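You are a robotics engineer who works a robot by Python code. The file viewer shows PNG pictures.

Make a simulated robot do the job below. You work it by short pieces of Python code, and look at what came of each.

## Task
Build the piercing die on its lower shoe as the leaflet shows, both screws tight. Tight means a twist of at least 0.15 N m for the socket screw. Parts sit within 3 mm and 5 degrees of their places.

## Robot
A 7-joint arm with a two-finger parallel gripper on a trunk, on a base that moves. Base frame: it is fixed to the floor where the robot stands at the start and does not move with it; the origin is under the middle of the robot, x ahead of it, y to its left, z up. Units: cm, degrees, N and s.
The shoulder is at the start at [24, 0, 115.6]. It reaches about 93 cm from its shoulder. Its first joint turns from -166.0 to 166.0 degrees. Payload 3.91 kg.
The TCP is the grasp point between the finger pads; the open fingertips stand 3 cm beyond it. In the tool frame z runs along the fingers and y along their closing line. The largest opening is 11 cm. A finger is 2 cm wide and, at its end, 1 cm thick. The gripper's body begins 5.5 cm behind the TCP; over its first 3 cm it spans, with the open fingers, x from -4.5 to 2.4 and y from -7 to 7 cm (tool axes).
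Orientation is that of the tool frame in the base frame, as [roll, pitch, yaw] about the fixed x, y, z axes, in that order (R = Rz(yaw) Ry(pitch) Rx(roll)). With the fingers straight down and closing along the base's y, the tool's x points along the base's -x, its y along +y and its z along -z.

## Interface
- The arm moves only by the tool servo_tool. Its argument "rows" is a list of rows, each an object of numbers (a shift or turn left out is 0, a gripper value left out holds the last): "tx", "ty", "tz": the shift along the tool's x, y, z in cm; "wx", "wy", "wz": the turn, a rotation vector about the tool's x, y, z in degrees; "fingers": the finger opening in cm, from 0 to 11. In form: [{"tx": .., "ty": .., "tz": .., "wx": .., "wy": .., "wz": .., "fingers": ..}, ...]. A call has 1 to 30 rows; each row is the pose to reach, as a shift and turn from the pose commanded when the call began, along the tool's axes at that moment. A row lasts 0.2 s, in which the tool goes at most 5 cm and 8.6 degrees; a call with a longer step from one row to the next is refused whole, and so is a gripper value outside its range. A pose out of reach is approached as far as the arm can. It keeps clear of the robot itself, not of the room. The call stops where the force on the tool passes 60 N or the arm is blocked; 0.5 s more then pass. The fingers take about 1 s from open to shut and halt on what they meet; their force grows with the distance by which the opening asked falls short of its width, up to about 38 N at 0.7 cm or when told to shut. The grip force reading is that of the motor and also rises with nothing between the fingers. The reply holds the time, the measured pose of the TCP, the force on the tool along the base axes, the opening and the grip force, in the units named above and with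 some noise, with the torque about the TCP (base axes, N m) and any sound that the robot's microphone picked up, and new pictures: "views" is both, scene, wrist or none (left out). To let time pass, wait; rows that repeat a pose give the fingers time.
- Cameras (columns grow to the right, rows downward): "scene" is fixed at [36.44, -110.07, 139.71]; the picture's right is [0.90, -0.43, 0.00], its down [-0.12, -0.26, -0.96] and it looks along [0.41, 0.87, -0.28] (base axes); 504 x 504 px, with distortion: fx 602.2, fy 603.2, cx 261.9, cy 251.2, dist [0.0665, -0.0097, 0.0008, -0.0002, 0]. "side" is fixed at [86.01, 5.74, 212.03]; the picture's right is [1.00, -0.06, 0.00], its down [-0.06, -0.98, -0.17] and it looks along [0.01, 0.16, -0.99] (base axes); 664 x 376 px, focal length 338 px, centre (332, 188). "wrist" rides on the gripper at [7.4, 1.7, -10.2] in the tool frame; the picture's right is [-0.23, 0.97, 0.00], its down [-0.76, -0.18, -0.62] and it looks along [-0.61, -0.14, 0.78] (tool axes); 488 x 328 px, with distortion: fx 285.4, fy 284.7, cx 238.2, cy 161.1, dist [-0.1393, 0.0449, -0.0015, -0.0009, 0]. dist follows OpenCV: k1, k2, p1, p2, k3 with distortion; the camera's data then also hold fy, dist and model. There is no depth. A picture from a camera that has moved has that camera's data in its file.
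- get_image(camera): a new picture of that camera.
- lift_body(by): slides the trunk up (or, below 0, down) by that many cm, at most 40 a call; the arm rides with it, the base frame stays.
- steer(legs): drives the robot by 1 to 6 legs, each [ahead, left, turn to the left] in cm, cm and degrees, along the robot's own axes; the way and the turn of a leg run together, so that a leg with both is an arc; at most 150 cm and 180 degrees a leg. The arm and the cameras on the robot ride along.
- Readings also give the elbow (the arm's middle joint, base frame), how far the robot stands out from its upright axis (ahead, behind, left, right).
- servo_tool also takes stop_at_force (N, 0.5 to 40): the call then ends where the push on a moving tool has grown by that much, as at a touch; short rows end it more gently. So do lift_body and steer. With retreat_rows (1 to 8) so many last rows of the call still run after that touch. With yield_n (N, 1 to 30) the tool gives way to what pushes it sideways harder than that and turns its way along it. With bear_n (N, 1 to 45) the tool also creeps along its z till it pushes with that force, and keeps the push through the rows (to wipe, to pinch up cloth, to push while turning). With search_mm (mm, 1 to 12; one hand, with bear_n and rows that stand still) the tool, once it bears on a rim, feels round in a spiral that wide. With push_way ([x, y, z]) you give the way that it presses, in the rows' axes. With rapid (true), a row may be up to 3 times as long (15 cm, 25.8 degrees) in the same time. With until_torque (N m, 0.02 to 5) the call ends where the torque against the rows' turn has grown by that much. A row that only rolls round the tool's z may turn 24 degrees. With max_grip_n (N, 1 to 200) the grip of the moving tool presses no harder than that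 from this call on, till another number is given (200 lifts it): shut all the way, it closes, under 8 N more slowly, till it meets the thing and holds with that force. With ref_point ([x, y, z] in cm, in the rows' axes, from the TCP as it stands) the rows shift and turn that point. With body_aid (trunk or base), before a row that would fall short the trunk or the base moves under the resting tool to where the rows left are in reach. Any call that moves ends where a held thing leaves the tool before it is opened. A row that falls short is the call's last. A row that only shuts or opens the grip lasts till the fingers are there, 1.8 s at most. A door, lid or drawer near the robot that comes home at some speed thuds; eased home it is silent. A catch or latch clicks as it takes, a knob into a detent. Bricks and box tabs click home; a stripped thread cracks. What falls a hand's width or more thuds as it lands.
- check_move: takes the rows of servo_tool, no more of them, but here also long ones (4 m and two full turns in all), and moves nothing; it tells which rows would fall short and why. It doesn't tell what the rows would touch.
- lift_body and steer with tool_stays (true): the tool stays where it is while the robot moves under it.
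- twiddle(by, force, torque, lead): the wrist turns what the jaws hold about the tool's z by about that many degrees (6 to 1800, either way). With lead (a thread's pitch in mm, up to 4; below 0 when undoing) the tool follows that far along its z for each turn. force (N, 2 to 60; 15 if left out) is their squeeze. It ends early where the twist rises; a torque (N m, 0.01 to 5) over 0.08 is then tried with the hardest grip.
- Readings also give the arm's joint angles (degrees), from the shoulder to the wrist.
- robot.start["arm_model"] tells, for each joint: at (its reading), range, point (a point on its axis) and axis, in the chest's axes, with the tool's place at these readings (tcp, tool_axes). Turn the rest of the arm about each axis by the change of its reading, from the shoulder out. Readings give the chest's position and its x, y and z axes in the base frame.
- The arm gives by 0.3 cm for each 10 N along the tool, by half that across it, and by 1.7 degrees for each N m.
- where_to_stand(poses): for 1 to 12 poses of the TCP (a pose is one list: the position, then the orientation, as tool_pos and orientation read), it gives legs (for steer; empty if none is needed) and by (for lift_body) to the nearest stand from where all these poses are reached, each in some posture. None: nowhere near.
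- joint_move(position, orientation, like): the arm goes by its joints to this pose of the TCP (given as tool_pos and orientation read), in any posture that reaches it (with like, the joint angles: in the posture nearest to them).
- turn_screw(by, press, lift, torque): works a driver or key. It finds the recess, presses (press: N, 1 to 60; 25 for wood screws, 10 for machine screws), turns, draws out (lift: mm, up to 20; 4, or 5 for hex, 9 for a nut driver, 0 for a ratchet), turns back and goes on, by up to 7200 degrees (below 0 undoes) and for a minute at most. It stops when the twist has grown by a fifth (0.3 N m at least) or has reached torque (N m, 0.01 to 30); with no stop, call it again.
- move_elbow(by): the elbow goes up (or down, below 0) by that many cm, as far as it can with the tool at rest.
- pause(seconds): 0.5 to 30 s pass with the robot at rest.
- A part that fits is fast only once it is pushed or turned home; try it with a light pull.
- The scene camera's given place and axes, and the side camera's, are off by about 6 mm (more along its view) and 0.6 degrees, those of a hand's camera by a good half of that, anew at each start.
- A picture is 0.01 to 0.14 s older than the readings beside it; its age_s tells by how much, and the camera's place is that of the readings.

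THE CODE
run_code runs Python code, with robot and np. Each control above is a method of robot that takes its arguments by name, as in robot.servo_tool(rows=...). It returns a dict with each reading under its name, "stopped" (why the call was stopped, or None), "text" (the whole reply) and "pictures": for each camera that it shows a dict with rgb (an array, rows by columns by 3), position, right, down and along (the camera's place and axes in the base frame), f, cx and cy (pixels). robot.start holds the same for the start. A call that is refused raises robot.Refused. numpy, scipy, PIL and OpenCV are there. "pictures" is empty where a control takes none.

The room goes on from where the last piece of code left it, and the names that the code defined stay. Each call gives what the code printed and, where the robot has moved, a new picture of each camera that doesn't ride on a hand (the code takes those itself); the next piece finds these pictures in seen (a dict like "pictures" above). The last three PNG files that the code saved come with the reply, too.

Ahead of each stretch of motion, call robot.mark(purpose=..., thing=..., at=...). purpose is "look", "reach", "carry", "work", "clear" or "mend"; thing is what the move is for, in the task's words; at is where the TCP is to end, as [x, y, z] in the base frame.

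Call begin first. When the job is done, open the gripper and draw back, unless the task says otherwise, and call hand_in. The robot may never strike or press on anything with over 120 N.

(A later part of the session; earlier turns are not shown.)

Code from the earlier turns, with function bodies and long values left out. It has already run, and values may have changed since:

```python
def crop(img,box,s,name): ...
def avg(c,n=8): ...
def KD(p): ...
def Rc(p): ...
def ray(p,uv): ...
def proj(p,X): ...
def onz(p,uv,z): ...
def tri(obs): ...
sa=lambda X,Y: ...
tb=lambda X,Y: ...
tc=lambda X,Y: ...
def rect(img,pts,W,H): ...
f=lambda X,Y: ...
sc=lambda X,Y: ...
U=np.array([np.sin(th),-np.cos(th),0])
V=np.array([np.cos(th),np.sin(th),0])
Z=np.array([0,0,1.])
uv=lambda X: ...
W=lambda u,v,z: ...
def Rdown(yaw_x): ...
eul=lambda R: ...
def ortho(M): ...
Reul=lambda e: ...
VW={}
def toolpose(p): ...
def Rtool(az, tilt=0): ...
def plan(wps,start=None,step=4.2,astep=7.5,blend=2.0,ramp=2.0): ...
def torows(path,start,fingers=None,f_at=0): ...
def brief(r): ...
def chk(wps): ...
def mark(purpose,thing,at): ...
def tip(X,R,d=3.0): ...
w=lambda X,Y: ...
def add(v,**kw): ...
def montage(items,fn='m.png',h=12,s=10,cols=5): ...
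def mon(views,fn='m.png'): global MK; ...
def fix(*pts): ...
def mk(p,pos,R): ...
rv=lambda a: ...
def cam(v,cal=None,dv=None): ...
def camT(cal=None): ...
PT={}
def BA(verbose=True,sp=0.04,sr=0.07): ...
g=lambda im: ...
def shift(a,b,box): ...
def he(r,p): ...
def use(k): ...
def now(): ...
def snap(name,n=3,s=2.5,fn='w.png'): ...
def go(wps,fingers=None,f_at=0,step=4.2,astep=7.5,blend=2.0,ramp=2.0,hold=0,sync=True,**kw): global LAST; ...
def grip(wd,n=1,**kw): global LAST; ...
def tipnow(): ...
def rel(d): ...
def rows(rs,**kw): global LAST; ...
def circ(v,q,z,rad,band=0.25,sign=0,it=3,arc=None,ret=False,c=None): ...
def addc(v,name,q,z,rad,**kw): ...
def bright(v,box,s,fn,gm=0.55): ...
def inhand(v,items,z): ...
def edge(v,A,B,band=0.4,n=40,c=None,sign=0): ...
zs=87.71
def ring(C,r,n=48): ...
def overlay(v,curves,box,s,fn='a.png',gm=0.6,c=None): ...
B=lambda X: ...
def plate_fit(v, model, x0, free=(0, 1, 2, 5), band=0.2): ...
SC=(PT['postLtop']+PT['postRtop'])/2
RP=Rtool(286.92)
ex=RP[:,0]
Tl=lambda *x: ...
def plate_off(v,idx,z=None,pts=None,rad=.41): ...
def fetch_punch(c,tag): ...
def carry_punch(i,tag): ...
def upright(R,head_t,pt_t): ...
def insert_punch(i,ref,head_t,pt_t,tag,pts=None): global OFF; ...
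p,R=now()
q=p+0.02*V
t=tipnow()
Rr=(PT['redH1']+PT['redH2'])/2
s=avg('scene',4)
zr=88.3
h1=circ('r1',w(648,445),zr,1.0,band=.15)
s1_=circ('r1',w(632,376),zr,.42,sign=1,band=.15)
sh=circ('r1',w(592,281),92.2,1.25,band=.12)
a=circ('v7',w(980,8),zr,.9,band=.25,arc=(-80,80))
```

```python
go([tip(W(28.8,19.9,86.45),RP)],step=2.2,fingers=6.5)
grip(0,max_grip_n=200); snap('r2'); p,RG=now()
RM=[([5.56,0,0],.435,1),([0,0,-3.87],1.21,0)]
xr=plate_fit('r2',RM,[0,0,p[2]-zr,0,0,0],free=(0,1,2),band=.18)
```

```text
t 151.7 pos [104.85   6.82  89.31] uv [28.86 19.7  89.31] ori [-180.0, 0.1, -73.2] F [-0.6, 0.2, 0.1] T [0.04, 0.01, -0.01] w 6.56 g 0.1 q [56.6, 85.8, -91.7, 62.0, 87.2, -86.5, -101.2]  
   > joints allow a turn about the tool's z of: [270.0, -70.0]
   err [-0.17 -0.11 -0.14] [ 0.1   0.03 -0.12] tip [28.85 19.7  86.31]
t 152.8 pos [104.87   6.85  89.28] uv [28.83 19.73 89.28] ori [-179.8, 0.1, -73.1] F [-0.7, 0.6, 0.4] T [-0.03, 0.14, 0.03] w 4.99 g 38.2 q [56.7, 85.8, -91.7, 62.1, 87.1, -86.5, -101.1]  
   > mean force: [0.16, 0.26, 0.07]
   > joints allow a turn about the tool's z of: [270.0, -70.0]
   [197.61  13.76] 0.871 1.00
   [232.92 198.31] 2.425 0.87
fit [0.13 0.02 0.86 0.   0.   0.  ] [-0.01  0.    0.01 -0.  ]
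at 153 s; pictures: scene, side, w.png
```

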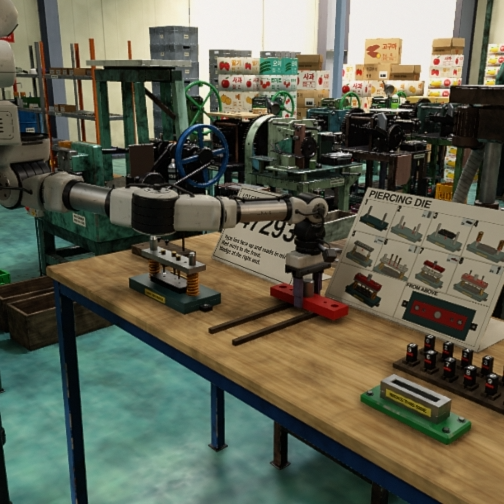

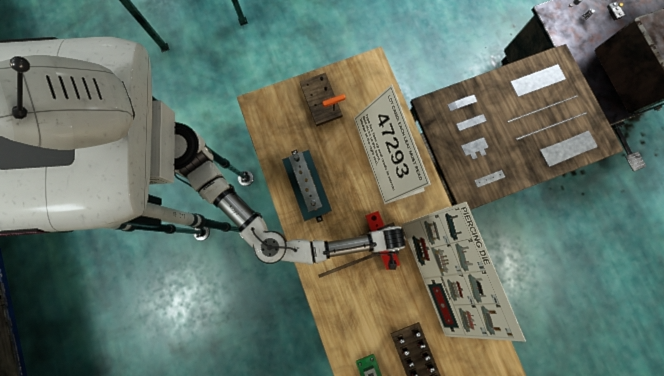

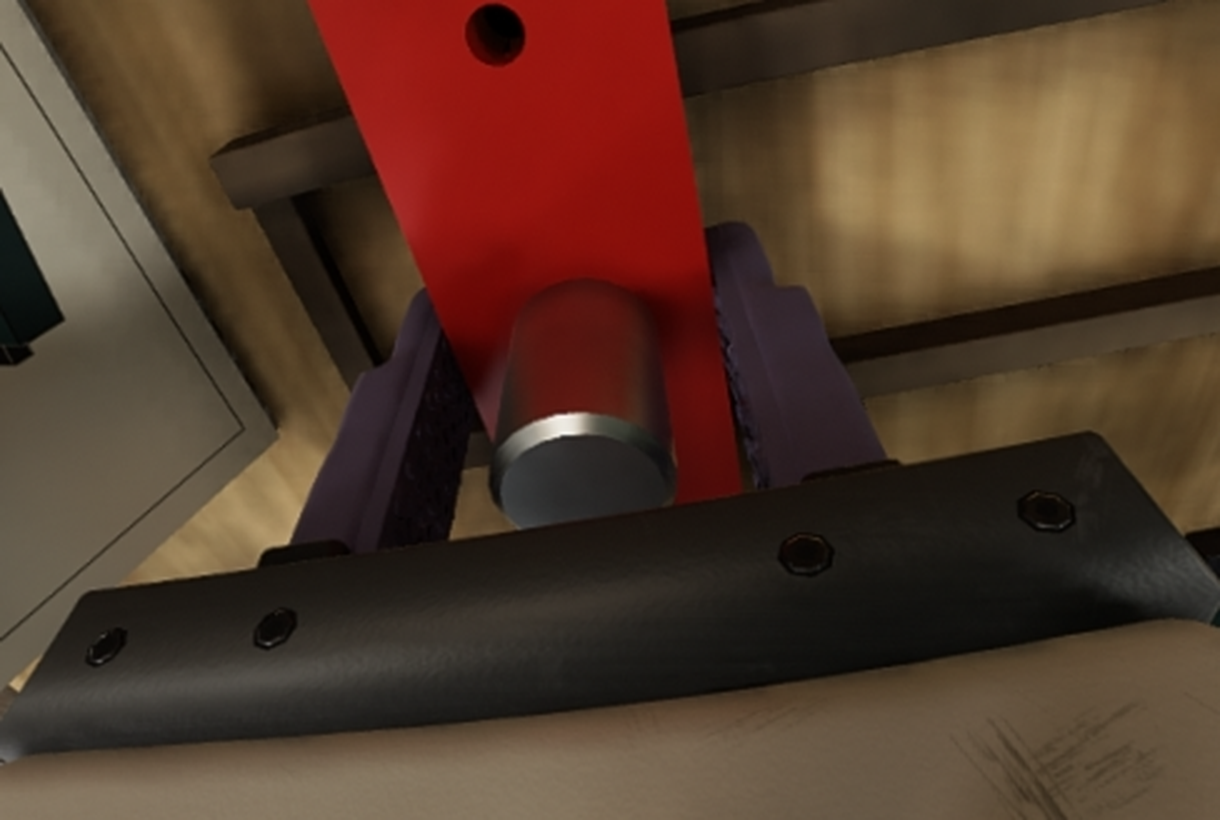

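```python
mark('carry','upper shoe',SC+98.3*Z)
t=now()[0]; off=-RP@np.array([xr[0],xr[1],0])-0.1*U
go([(t+4*Z,RG),(W(21,14,101.5),RP),(W(10,7,104),RP),(SC+off+1.5*U+1*V+103.9*Z,RP),(SC+off+102.8*Z,RP)],blend=2.5,step=3.5)
snap('r3'); p,R=now()
xr2=plate_fit('r3',RM,xr,free=(0,1,2),band=.18)
edge('r3',W(-3,-4.43,zs),W(4,-4.47,zs))
s=avg('scene',4); crop(s['rgb'],(130,190,240,320),8,'b.png')
```

```text
t 156.0 pos [ 78.28  29.2  103.1 ] uv [ -0.41   0.99 103.1 ] ori [179.6, 0.2, -73.2] F [0.6, 0.4, -7.3] T [-0.01, 0.01, 0.03] w 4.99 g 38.2 q [78.4, 97.3, -77.1, 135.1, 104.6, -93.9, -48.7]  
   > joints allow a turn about the tool's z of: [130.0, -120.0]
   err [-0.03  0.08  0.3 ] [ 0.08  0.44 -0.12] tip [ -0.42   0.97 100.1 ]
   [197.18  14.22] 0.826 0.93
   [232.98 198.85] 2.419 0.83
fit [0.12 0.01 0.84 0.   0.   0.  ] [ 0.22 -0.04 -0.22  0.04]
r3 edge [-3.   -4.55 87.71] [ 4.   -4.61 87.71] ang -0.49 inl 1.00 n 30
at 156 s; pictures: scene, side, w.png, b.png
```

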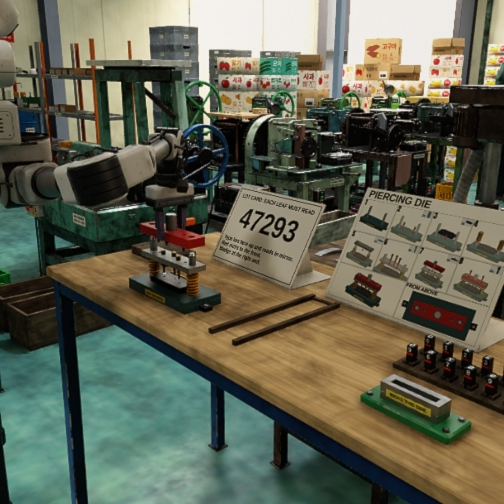

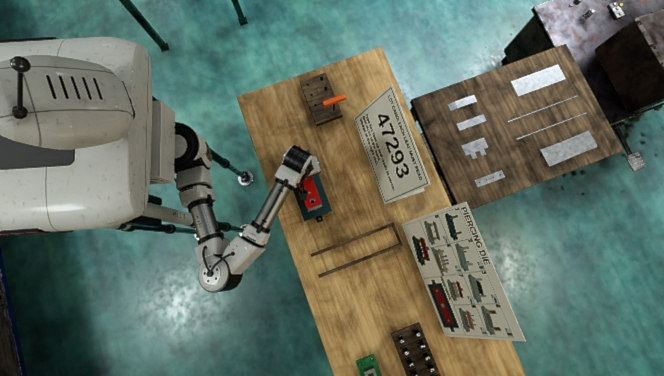

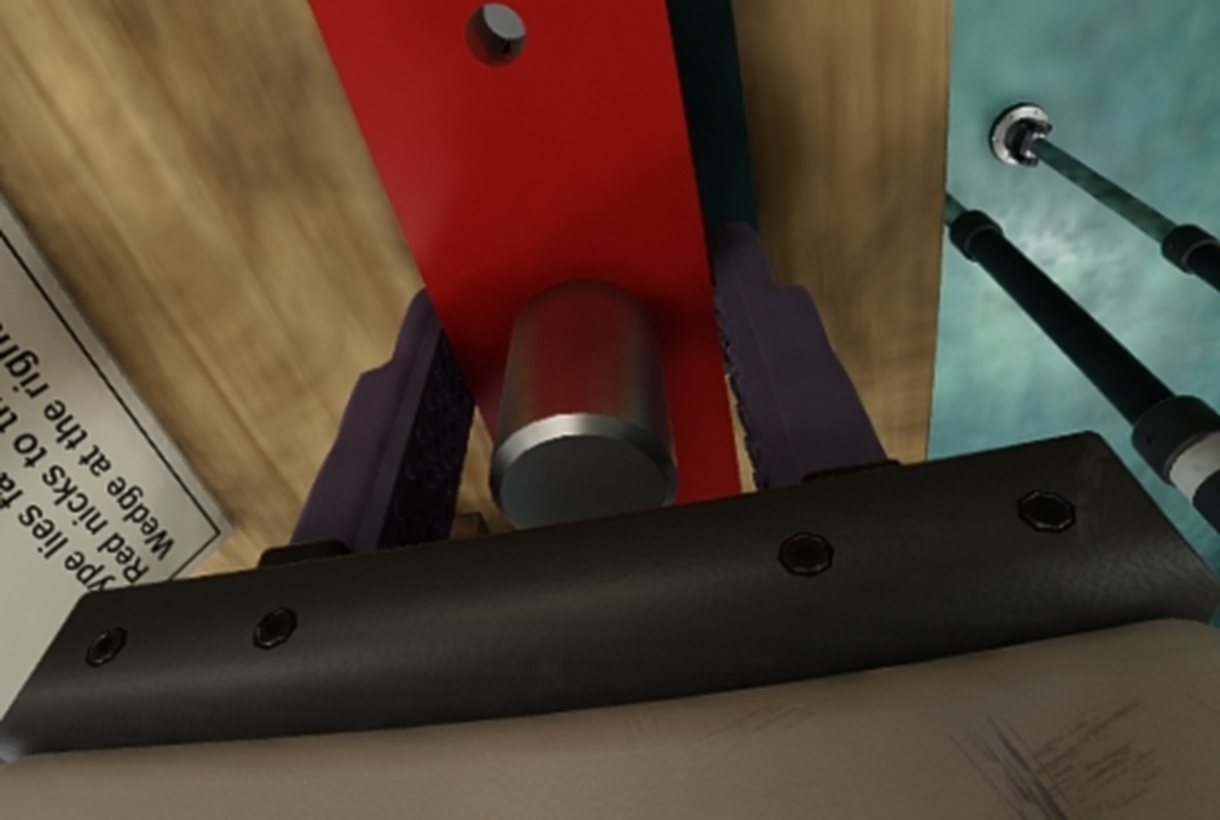

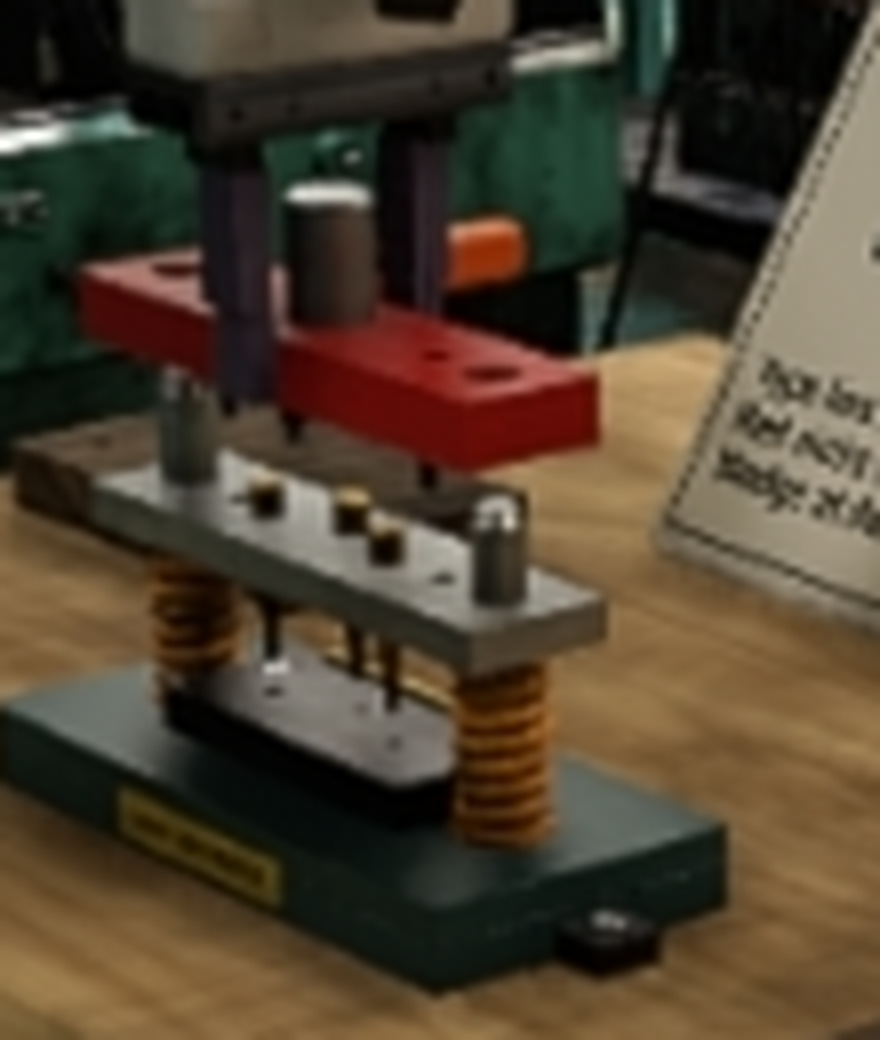

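```python
def cmp(va,vb,box,z):
    d=shift(VW[va]['rgb'],VW[vb]['rgb'],box); c=np.array([(box[0]+box[2])/2,(box[1]+box[3])/2])
    e=onz(cam(vb),c+d,z)-onz(cam(va),c,z); print(box,d,round(e@U,3),round(e@V,3))
cmp('v29','r3',(55,195,98,225),86); cmp('v29','r3',(182,200,196,213),86); cmp('v29','r3',(40,10,120,100),84.85); cmp('v29','r3',(310,10,370,110),84.85)
p,R=now(); print(uv(p+R@np.array([.13,.01,3.25])))
```

```text
(55, 195, 98, 225) [ 1.   -0.53] 0.157 -0.218
(182, 200, 196, 213) [ 1.5  -1.32] 0.01 -0.122
(40, 10, 120, 100) [-0.53 -1.94] 0.099 -0.062
(310, 10, 370, 110) [ 1.31 -4.18] 0.023 -0.224
[-0.29  0.95 99.85]
at 156 s; pictures: none, as the robot has not moved
```

```python
q=p+0.11*U-0.14*V
go([(q-0.9*Z,RP),(q-5.5*Z,RP)],step=0.35,blend=0.1,ramp=0,stop_at_force=13)
snap('r4'); s=avg('scene',4); crop(s['rgb'],(130,190,240,320),8,'b.png')
```

```text
t 159.8 pos [78.41 29.14 98.31] uv [-0.32  1.09 98.31] ori [-180.0, -0.1, -73.2] F [-0.8, -0.7, -5.0] T [0.01, 0.0, 0.01] w 4.99 g 38.0 q [78.8, 94.3, -84.3, 136.8, 97.0, -90.8, -48.3] STOP stopped in row 16: the force on the tool changed by as much as was asked; the commanded pose now lies on the row's line, as far along as the tool got
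   > joints allow a turn about the tool's z of: [220.0, -120.0]
   > stopped in row 16: the force on the tool changed by as much as was asked; the commanded pose now lies on the row's line, as far along as the tool got
   err [0.23 0.09 0.71] [-0.1  -0.03 -0.12] tip [-0.31  1.09 95.31]
at 160 s; pictures: scene, side, w.png, b.png
```

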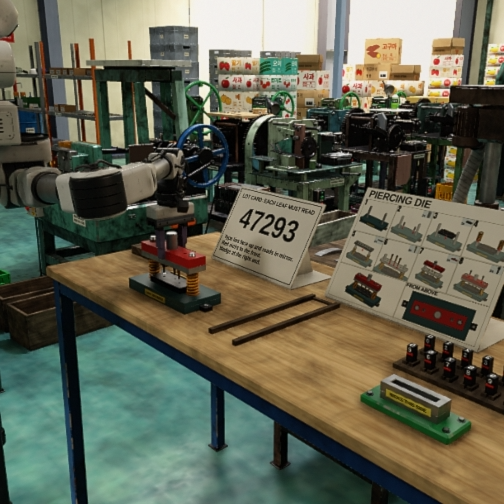

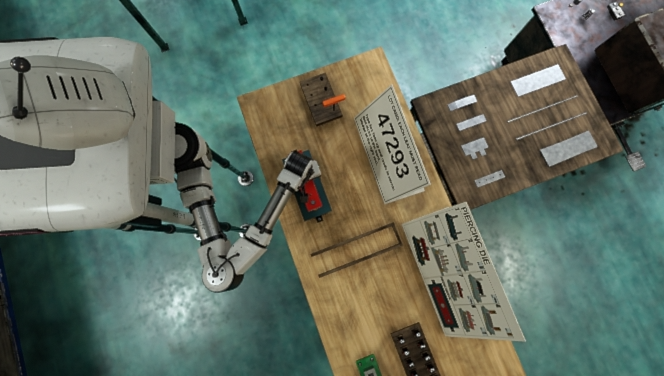

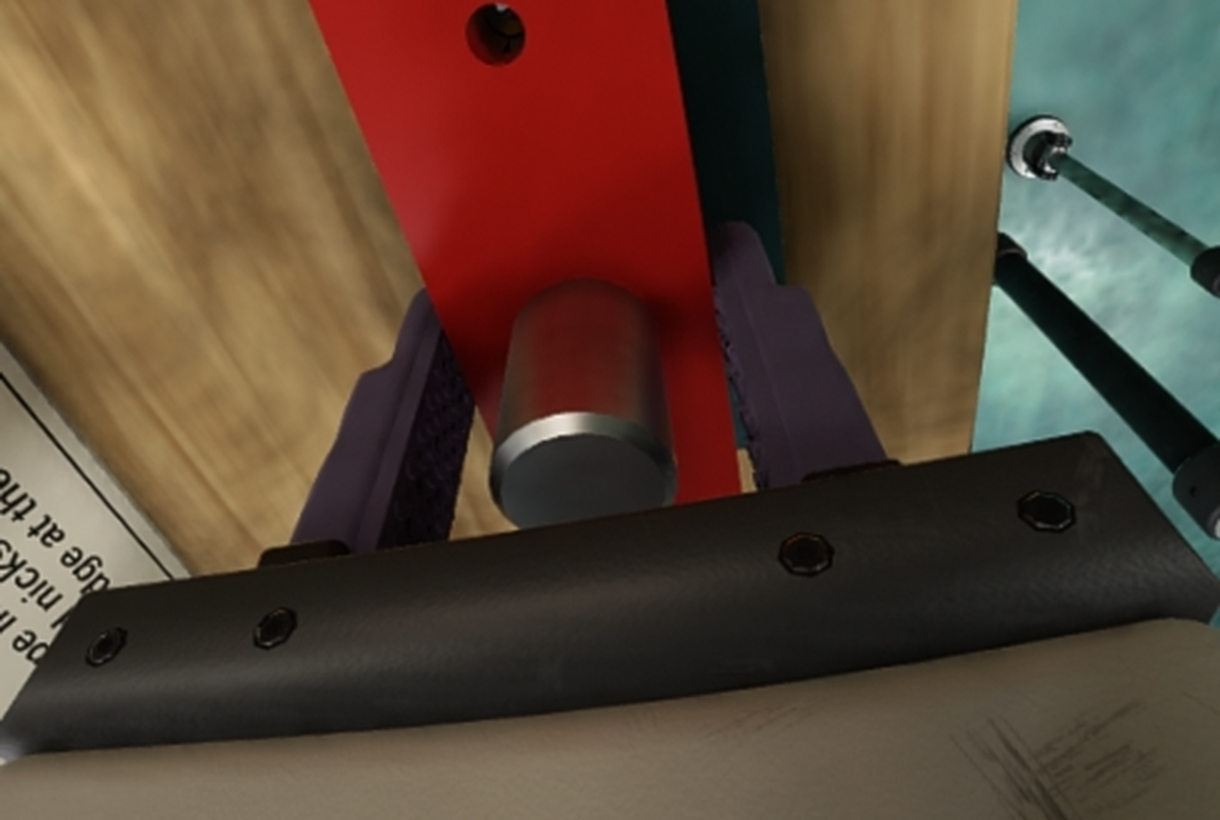

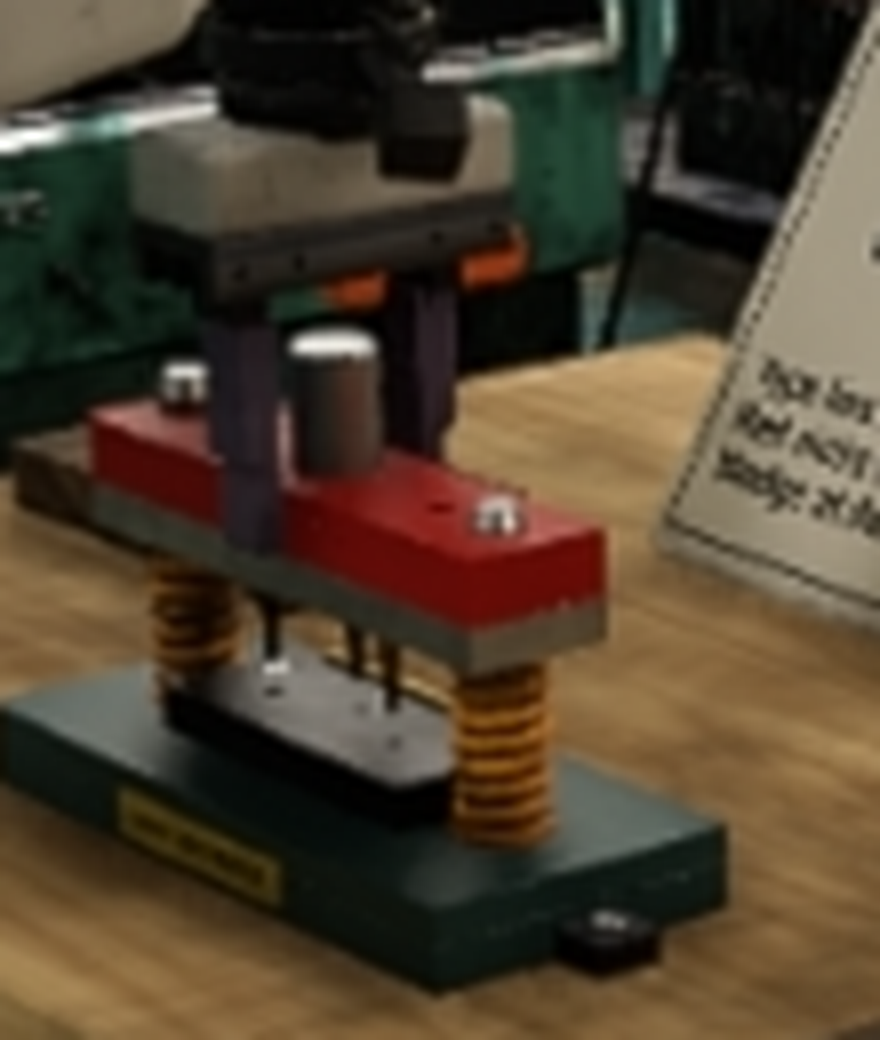

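```python
zsx=88.92
for v,q in [('q3a',(310,98)),('q3a',(379,255)),('v33',(414,452))]: print(uv(onz(cam(v),w(*q),zsx)))
print(tri([(cam('q3a'),w(310,98)),(cam('v33'),w(414,452))]))
sc1=onz(cam('q3a'),w(310,98),zsx); sc2=onz(cam('q3a'),w(379,255),zsx)
mark('clear','upper shoe',now()[0]+7*Z)
a=rel(-0.12*Z); rows([a,dict(a,fingers=6.4)]); t=tipnow()
mark('reach','socket screw',sc1+2.3*Z)
go([tip(t+4*Z,RP),tip(t+7.5*Z-2*U,RP),tip(W(-14,5,102.5),RP),tip(W(-30.5,12,98.5),RP),tip(sc1+5*Z-1.5*V,RP),tip(sc1+2*Z,RP)],blend=2.5,fingers=3,f_at=5)
snap('s1a')
px,C,d,inl=circ('s1a',proj(cam('s1a'),sc1)[0],zsx,.33,band=.25,it=5,sign=1); print(uv(C),d,inl)
overlay('s1a',[ring(C,.33,12),ring(C-.08*Z,.65,24),ring(C-.8*Z,.65,24),ring(C-1.45*Z,.45,24)],(210,75,260,125),16)
```

```text
[-33.19  21.39  88.92]
[-37.72  21.4   88.92]
[-33.21  21.13  88.92]
(array([87.87, 66.52, 88.97]), [0.12, 0.12])
t 160.7 pos [78.26 29.07 98.24] uv [-0.29  0.93 98.24] ori [-180.0, -0.1, -73.2] F [-0.5, 0.0, 0.1] T [-0.04, 0.03, -0.01] w 6.39 g 0.1 q [78.7, 94.1, -84.5, 136.8, 96.7, -90.7, -48.3]  
   > joints allow a turn about the tool's z of: [220.0, -120.0]
   tip [-0.29  0.93 95.24]
t 164.3 pos [88.3  66.65 93.71] uv [-33.19  21.69  93.71] ori [-179.9, -0.2, -73.2] F [-0.5, -0.4, 1.0] T [0.01, -0.04, 0.0] w 2.96 g 0.1 q [10.7, 98.1, -98.2, 97.1, 97.0, -81.1, -21.5]  
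   > joints allow a turn about the tool's z of: [200.0, -150.0]
   err [ 0.29  0.09 -0.21] [-0.16 -0.15 -0.12] tip [-33.18  21.7   90.71]
[-33.    21.28  88.92] 1.3317495681251958 0.8666666666666667
at 164 s; pictures: scene, side, w.png, a.png
```

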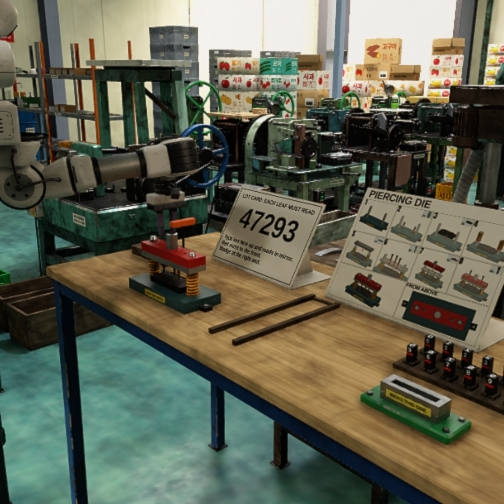

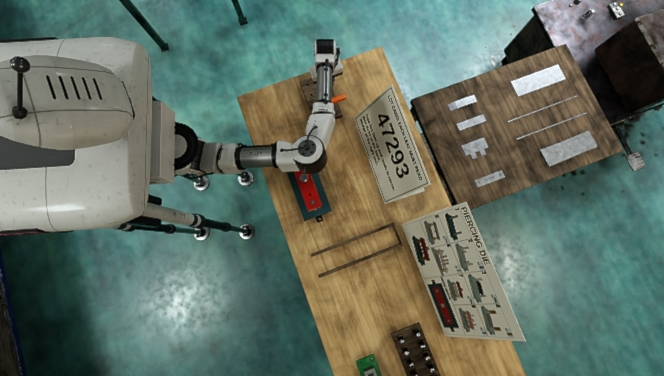

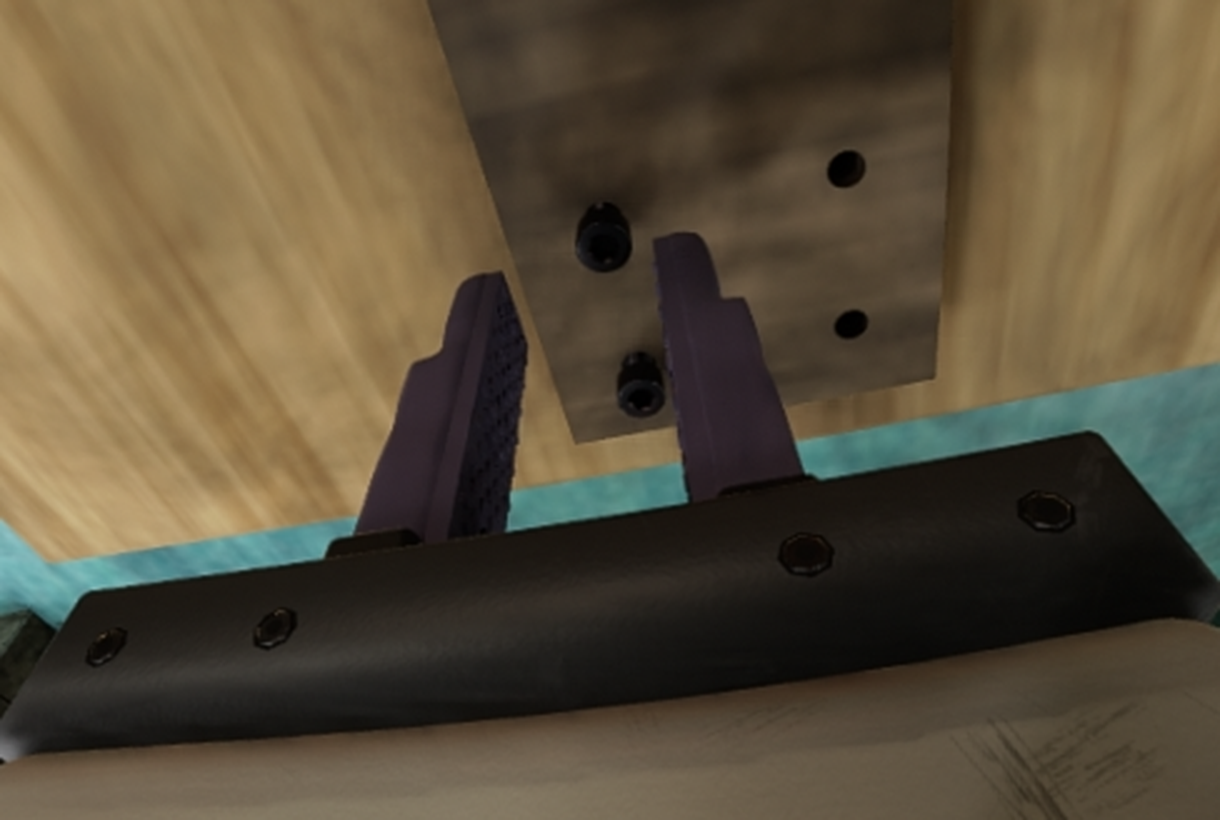

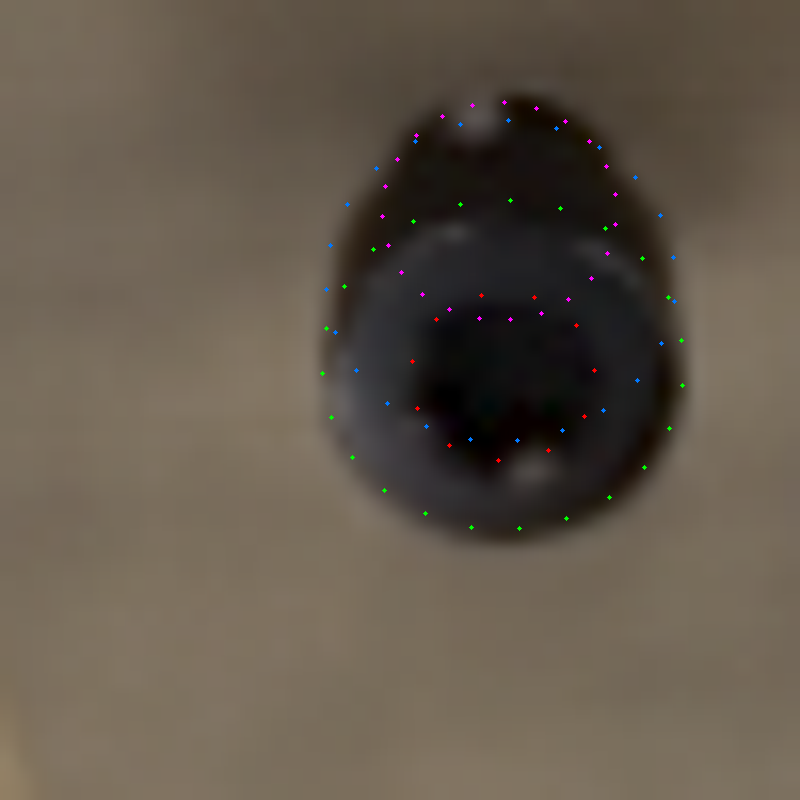

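```python
def screwfit(v,c):
    px,C,d,inl=circ(v,proj(cam(v),c-.08*Z)[0],c[2]-.08,.65,band=.22,it=5,sign=1,arc=(85,275)); print(uv(C),d,inl); return C+.08*Z,d
def grasp_screw(c,tag):
    go([tip(c+0.8*Z,RP),tip(c-0.75*Z,RP)],step=1.3,blend=1)
    snap(tag+'b',fn=None); C,d=screwfit(tag+'b',c); p,R=now(); e=R.T@(C-p); print(e)
    assert abs(e[1])<0.3 and 1.2<d<1.4
    dz=e[2]-2.25
    if abs(e[1])>0.07 or abs(dz)>.15: a=dict(ty=float(e[1]),tz=float(dz)); rows([a,dict(a,fingers=0)],max_grip_n=25)
    else: grip(0,max_grip_n=25)
    snap(tag+'c')
grasp_screw(W(-33.05,21.28,zsx),'s1')
```

```text
t 165.7 pos [87.66 66.38 91.21] uv [-33.12  21.    91.21] ori [179.9, 0.2, -72.7] F [0.0, 0.1, 0.1] T [0.0, 0.0, 0.02] w 2.96 g 0.0 q [11.2, 96.6, -100.3, 98.1, 95.4, -78.9, -21.4]  
   > joints allow a turn about the tool's z of: [200.0, -150.0]
   err [-0.29 -0.01  0.04] [0.16 0.15 0.38] tip [-33.13  20.99  88.21]
[-33.23  21.14  88.84] 1.3296449013505072 1.0
[-0.1  -0.14  2.29]
t 167.2 pos [87.97 66.42 91.32] uv [-33.07  21.31  91.32] ori [179.8, 0.2, -72.7] F [0.9, 0.4, 1.1] T [-0.03, 0.01, 0.01] w 1.26 g 22.3 q [11.1, 96.5, -100.3, 97.7, 95.4, -78.9, -21.6]  
   > joints allow a turn about the tool's z of: [200.0, -150.0]
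   tip [-33.08  21.3   88.32]
at 167 s; pictures: scene, side, w.png
```

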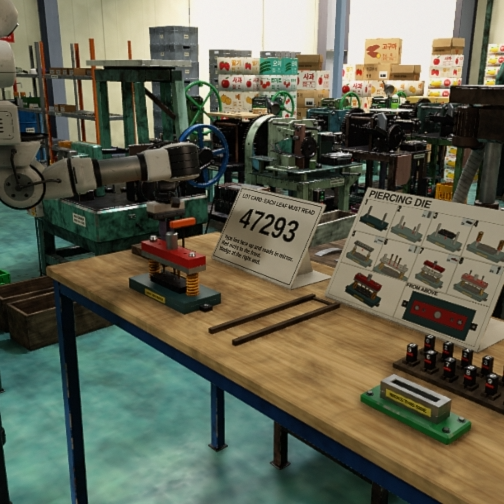

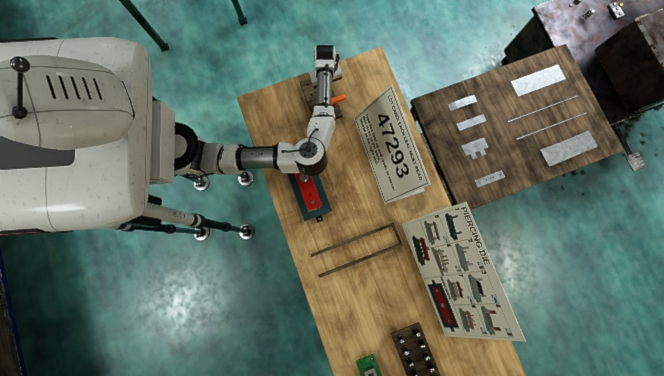

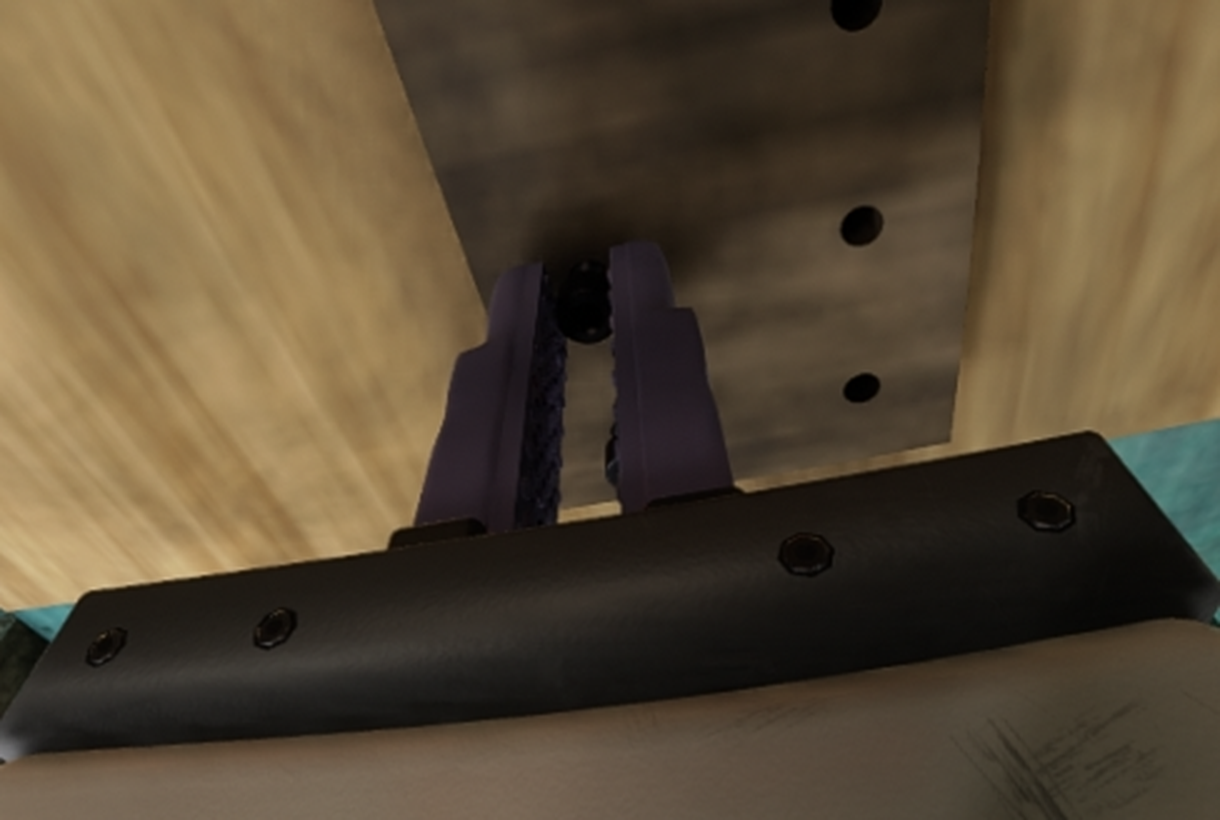

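```python
ZR=97.4; HS=[SC-5.56*ex+ZR*Z,SC+5.56*ex+ZR*Z]; OFF=-0.08*U
def carry_screw(i,tag):
    mark('carry','socket screw',HS[i]+4*Z)
    p,RG=now()
    go([(p+6*Z,RG),(W(-30.5,13,103),RP),(W(-9 if i==0 else 2,5.5,107.3),RP),(HS[i]+OFF+9.6*Z+(0 if i==0 else .3)*U,RP),(HS[i]+OFF+8.8*Z,RP)],blend=2,step=4)
    snap(tag); s=avg('scene',6); VW[tag+'s']=s; crop(s['rgb'],(140,210,210,280),12,'b.png')
carry_screw(0,'s1')
OFF=plate_off('s1',[0],pts=HS,rad=.435); p,R=now(); pt_t=np.array([-0.1,0.0,6.3]); print('tip-hole',uv(p+R@pt_t)-uv(HS[0]+OFF))
overlay('s1',[ring(HS[0]+OFF,.435,20),ring(p+R@pt_t,.38,12),ring(p+R@np.array([-0.1,0,2.38]),.65,20)],(215,60,260,145),14,gm=.6)
```

```text
t 170.5 pos [ 76.35  34.29 106.08] uv [ -5.85   0.66 106.08] ori [-179.9, -0.1, -73.1] F [0.1, -0.3, 0.2] T [0.01, -0.02, 0.0] w 1.25 g 23.1 q [72.1, 100.8, -71.4, 137.6, 110.9, -94.3, -38.6]  
   > joints allow a turn about the tool's z of: [80.0, -140.0]
   err [-0.37 -0.01 -0.12] [-0.07 -0.12 -0.02] tip [ -5.84   0.66 103.08]
   hole 0 [-5.73  0.98 97.4 ] 0.864 1.00
tip-hole [-0.2  -0.31  2.38]
at 170 s; pictures: scene, side, w.png, b.png, a.png
```

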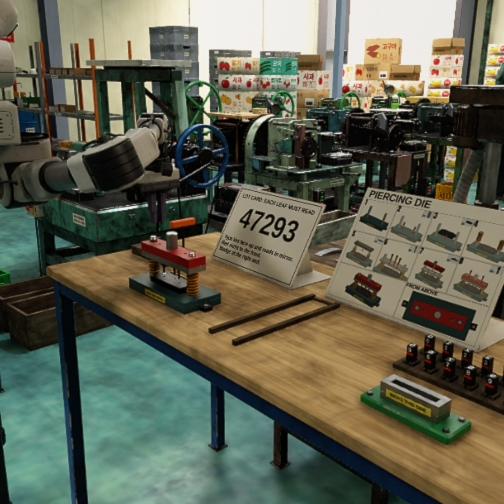

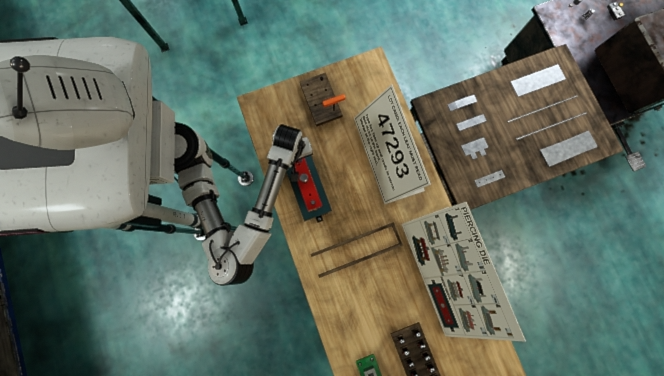

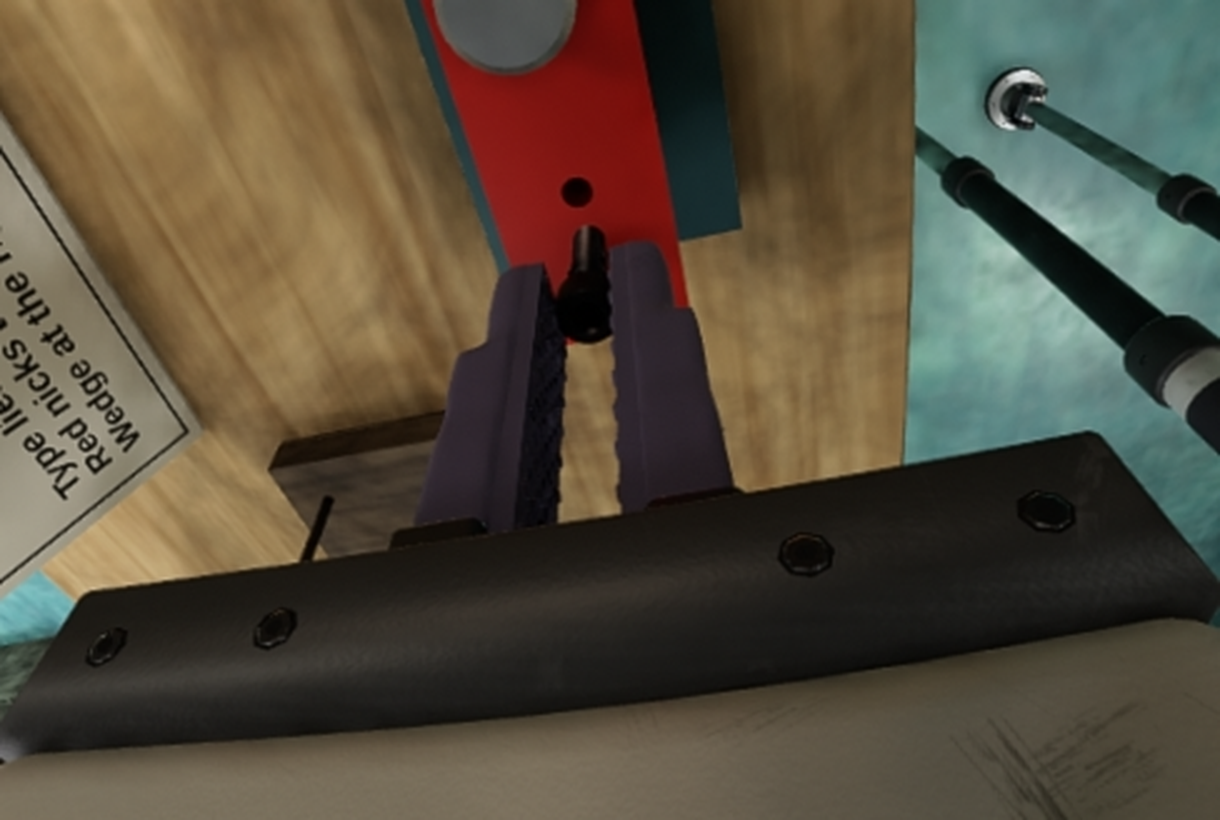

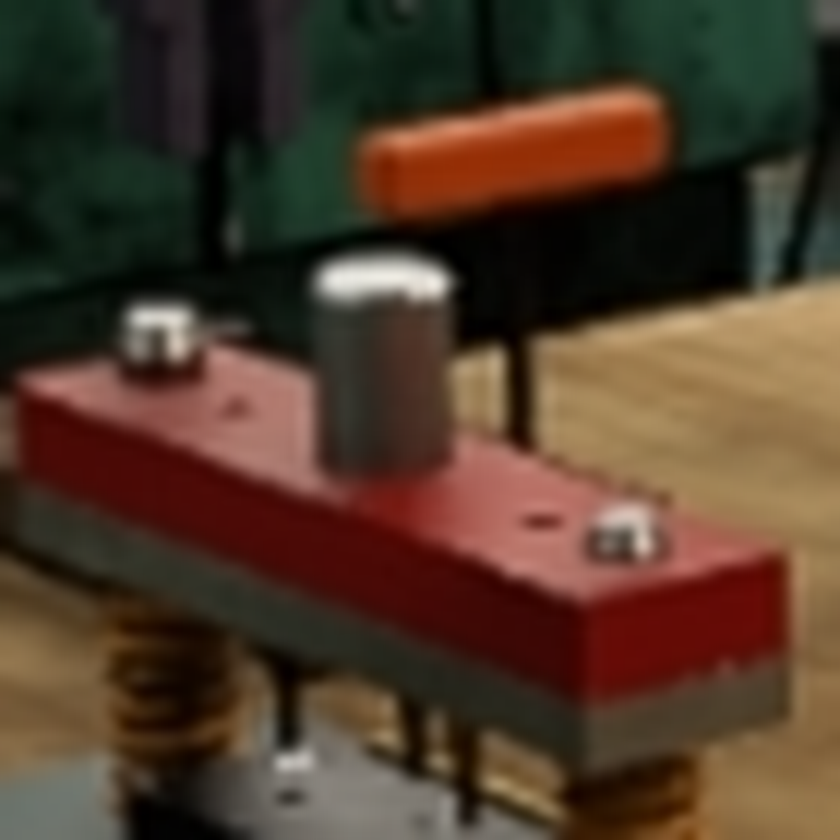

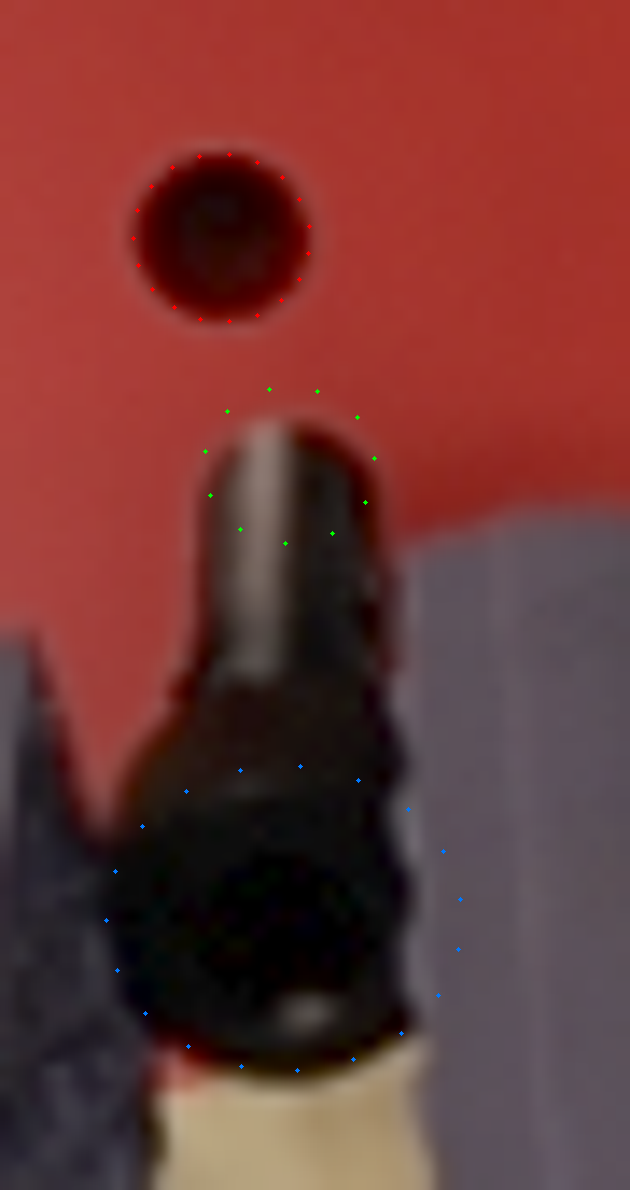

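```python
pt_t=np.array([-0.11,0.0,5.95]); RI=now()[1]
go([(HS[0]+OFF+1.5*Z-RI@pt_t,RI),(HS[0]+OFF+0.55*Z-RI@pt_t,RI)],step=.9,blend=.5)
snap('s1d',fn=None); p,R=now()
px,C,d,inl=circ('s1d',proj(cam('s1d'),HS[0]+OFF)[0],ZR,.435,sign=1,band=.25,it=4,arc=(-85,85)); print(uv(C),d,inl); OFF=C-HS[0]
print('tip-hole',uv(p+R@pt_t)-uv(C))
overlay('s1d',[ring(C,.435,20),ring(p+R@pt_t,.38,12)],(215,60,260,120),14,gm=.8)
s=avg('scene',6); overlay(s,[[HS[0]],[p+R@pt_t-OFF]],(145,220,185,260),20,'b.png',gm=.8)
```

```text
t 171.7 pos [ 76.76  34.23 104.  ] uv [ -5.67   1.03 104.  ] ori [-179.9, -0.1, -73.1] F [-0.3, 0.2, 0.3] T [-0.05, 0.02, 0.01] w 1.25 g 22.3 q [72.1, 99.8, -75.1, 138.2, 107.6, -92.4, -38.9]  
   > joints allow a turn about the tool's z of: [110.0, -130.0]
   err [0.05 0.05 0.1 ] [0. 0. 0.] tip [ -5.66   1.04 101.  ]
[-5.79  1.01 97.4 ] 0.8520527668484384 1.0
tip-hole [0.02 0.03 0.65]
at 172 s; pictures: scene, side, a.png, b.png
```

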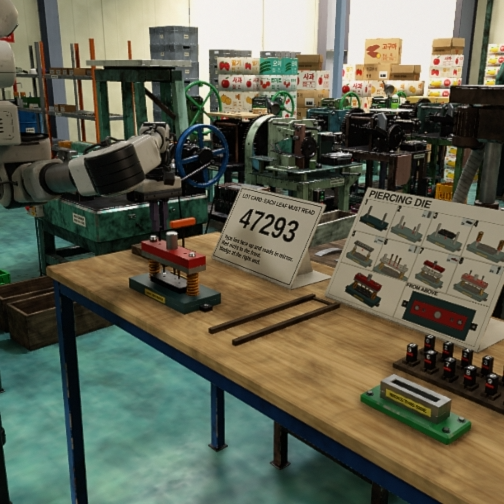

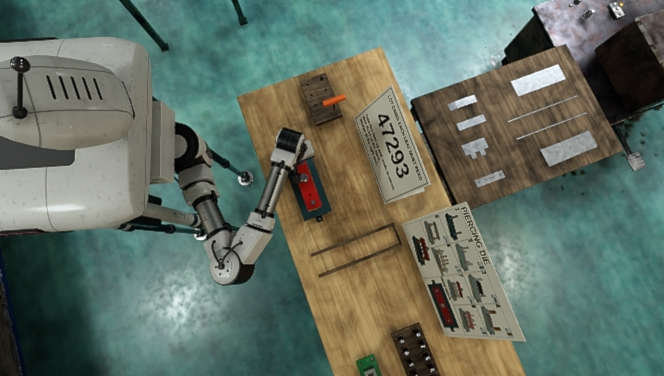

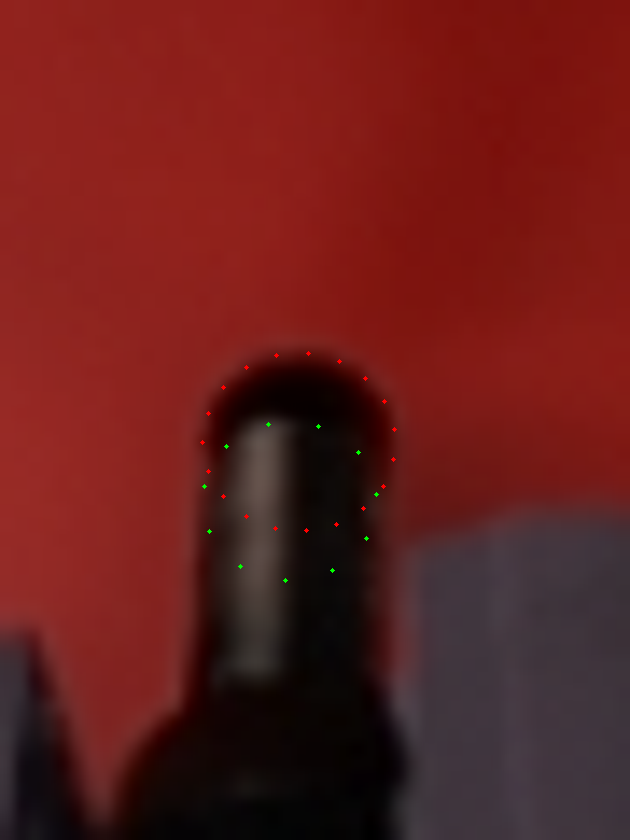

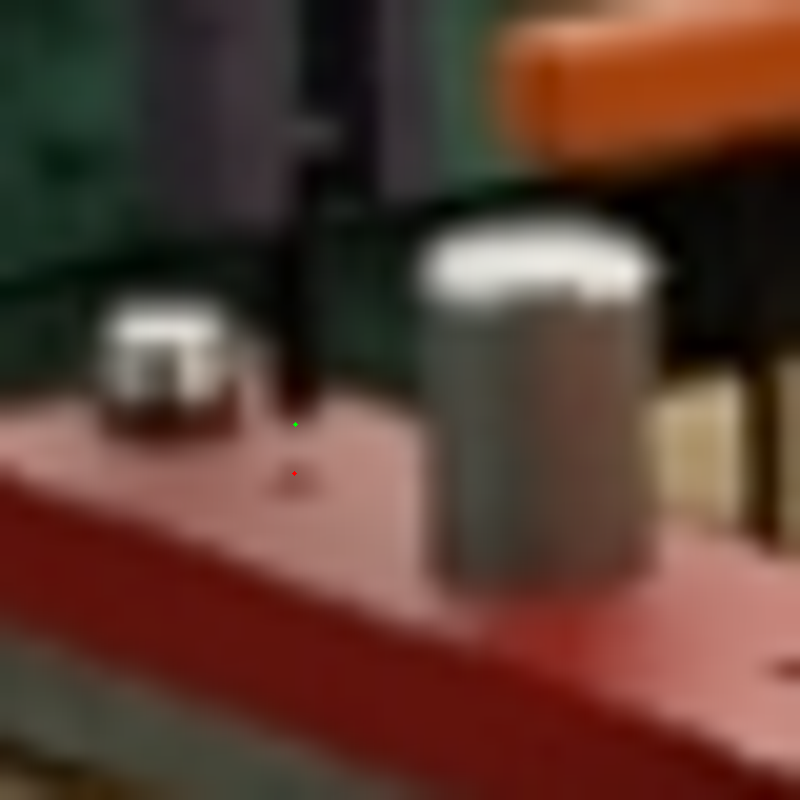

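```python
p,R=now(); q=p-0.09*U-0.03*V
go([(q-0.5*Z,R),(q-4.0*Z+0.03*U,R)],step=0.25,blend=0.02,ramp=1,stop_at_force=4)
snap('s1e'); s=avg('scene',4); crop(s['rgb'],(145,220,185,260),20,'b.png')
```

```text
t 175.3 pos [ 76.8   34.24 100.84] uv [ -5.67   1.07 100.84] ori [-179.8, -0.1, -73.1] F [-1.3, 0.0, 0.5] T [-0.01, 0.0, -0.02] w 1.25 g 22.1 q [71.9, 97.4, -80.2, 139.7, 102.1, -90.6, -38.1] STOP stopped in row 16: the force on the tool changed by as much as was asked; the commanded pose now lies on the row's line, as far along as the tool got
   > joints allow a turn about the tool's z of: [170.0, -130.0]
   > stopped in row 16: the force on the tool changed by as much as was asked; the commanded pose now lies on the row's line, as far along as the tool got
   err [ 0.09 -0.04  0.84] [ 0.03 -0.1   0.  ] tip [-5.66  1.08 97.84]
at 175 s; pictures: scene, side, w.png, b.png
```

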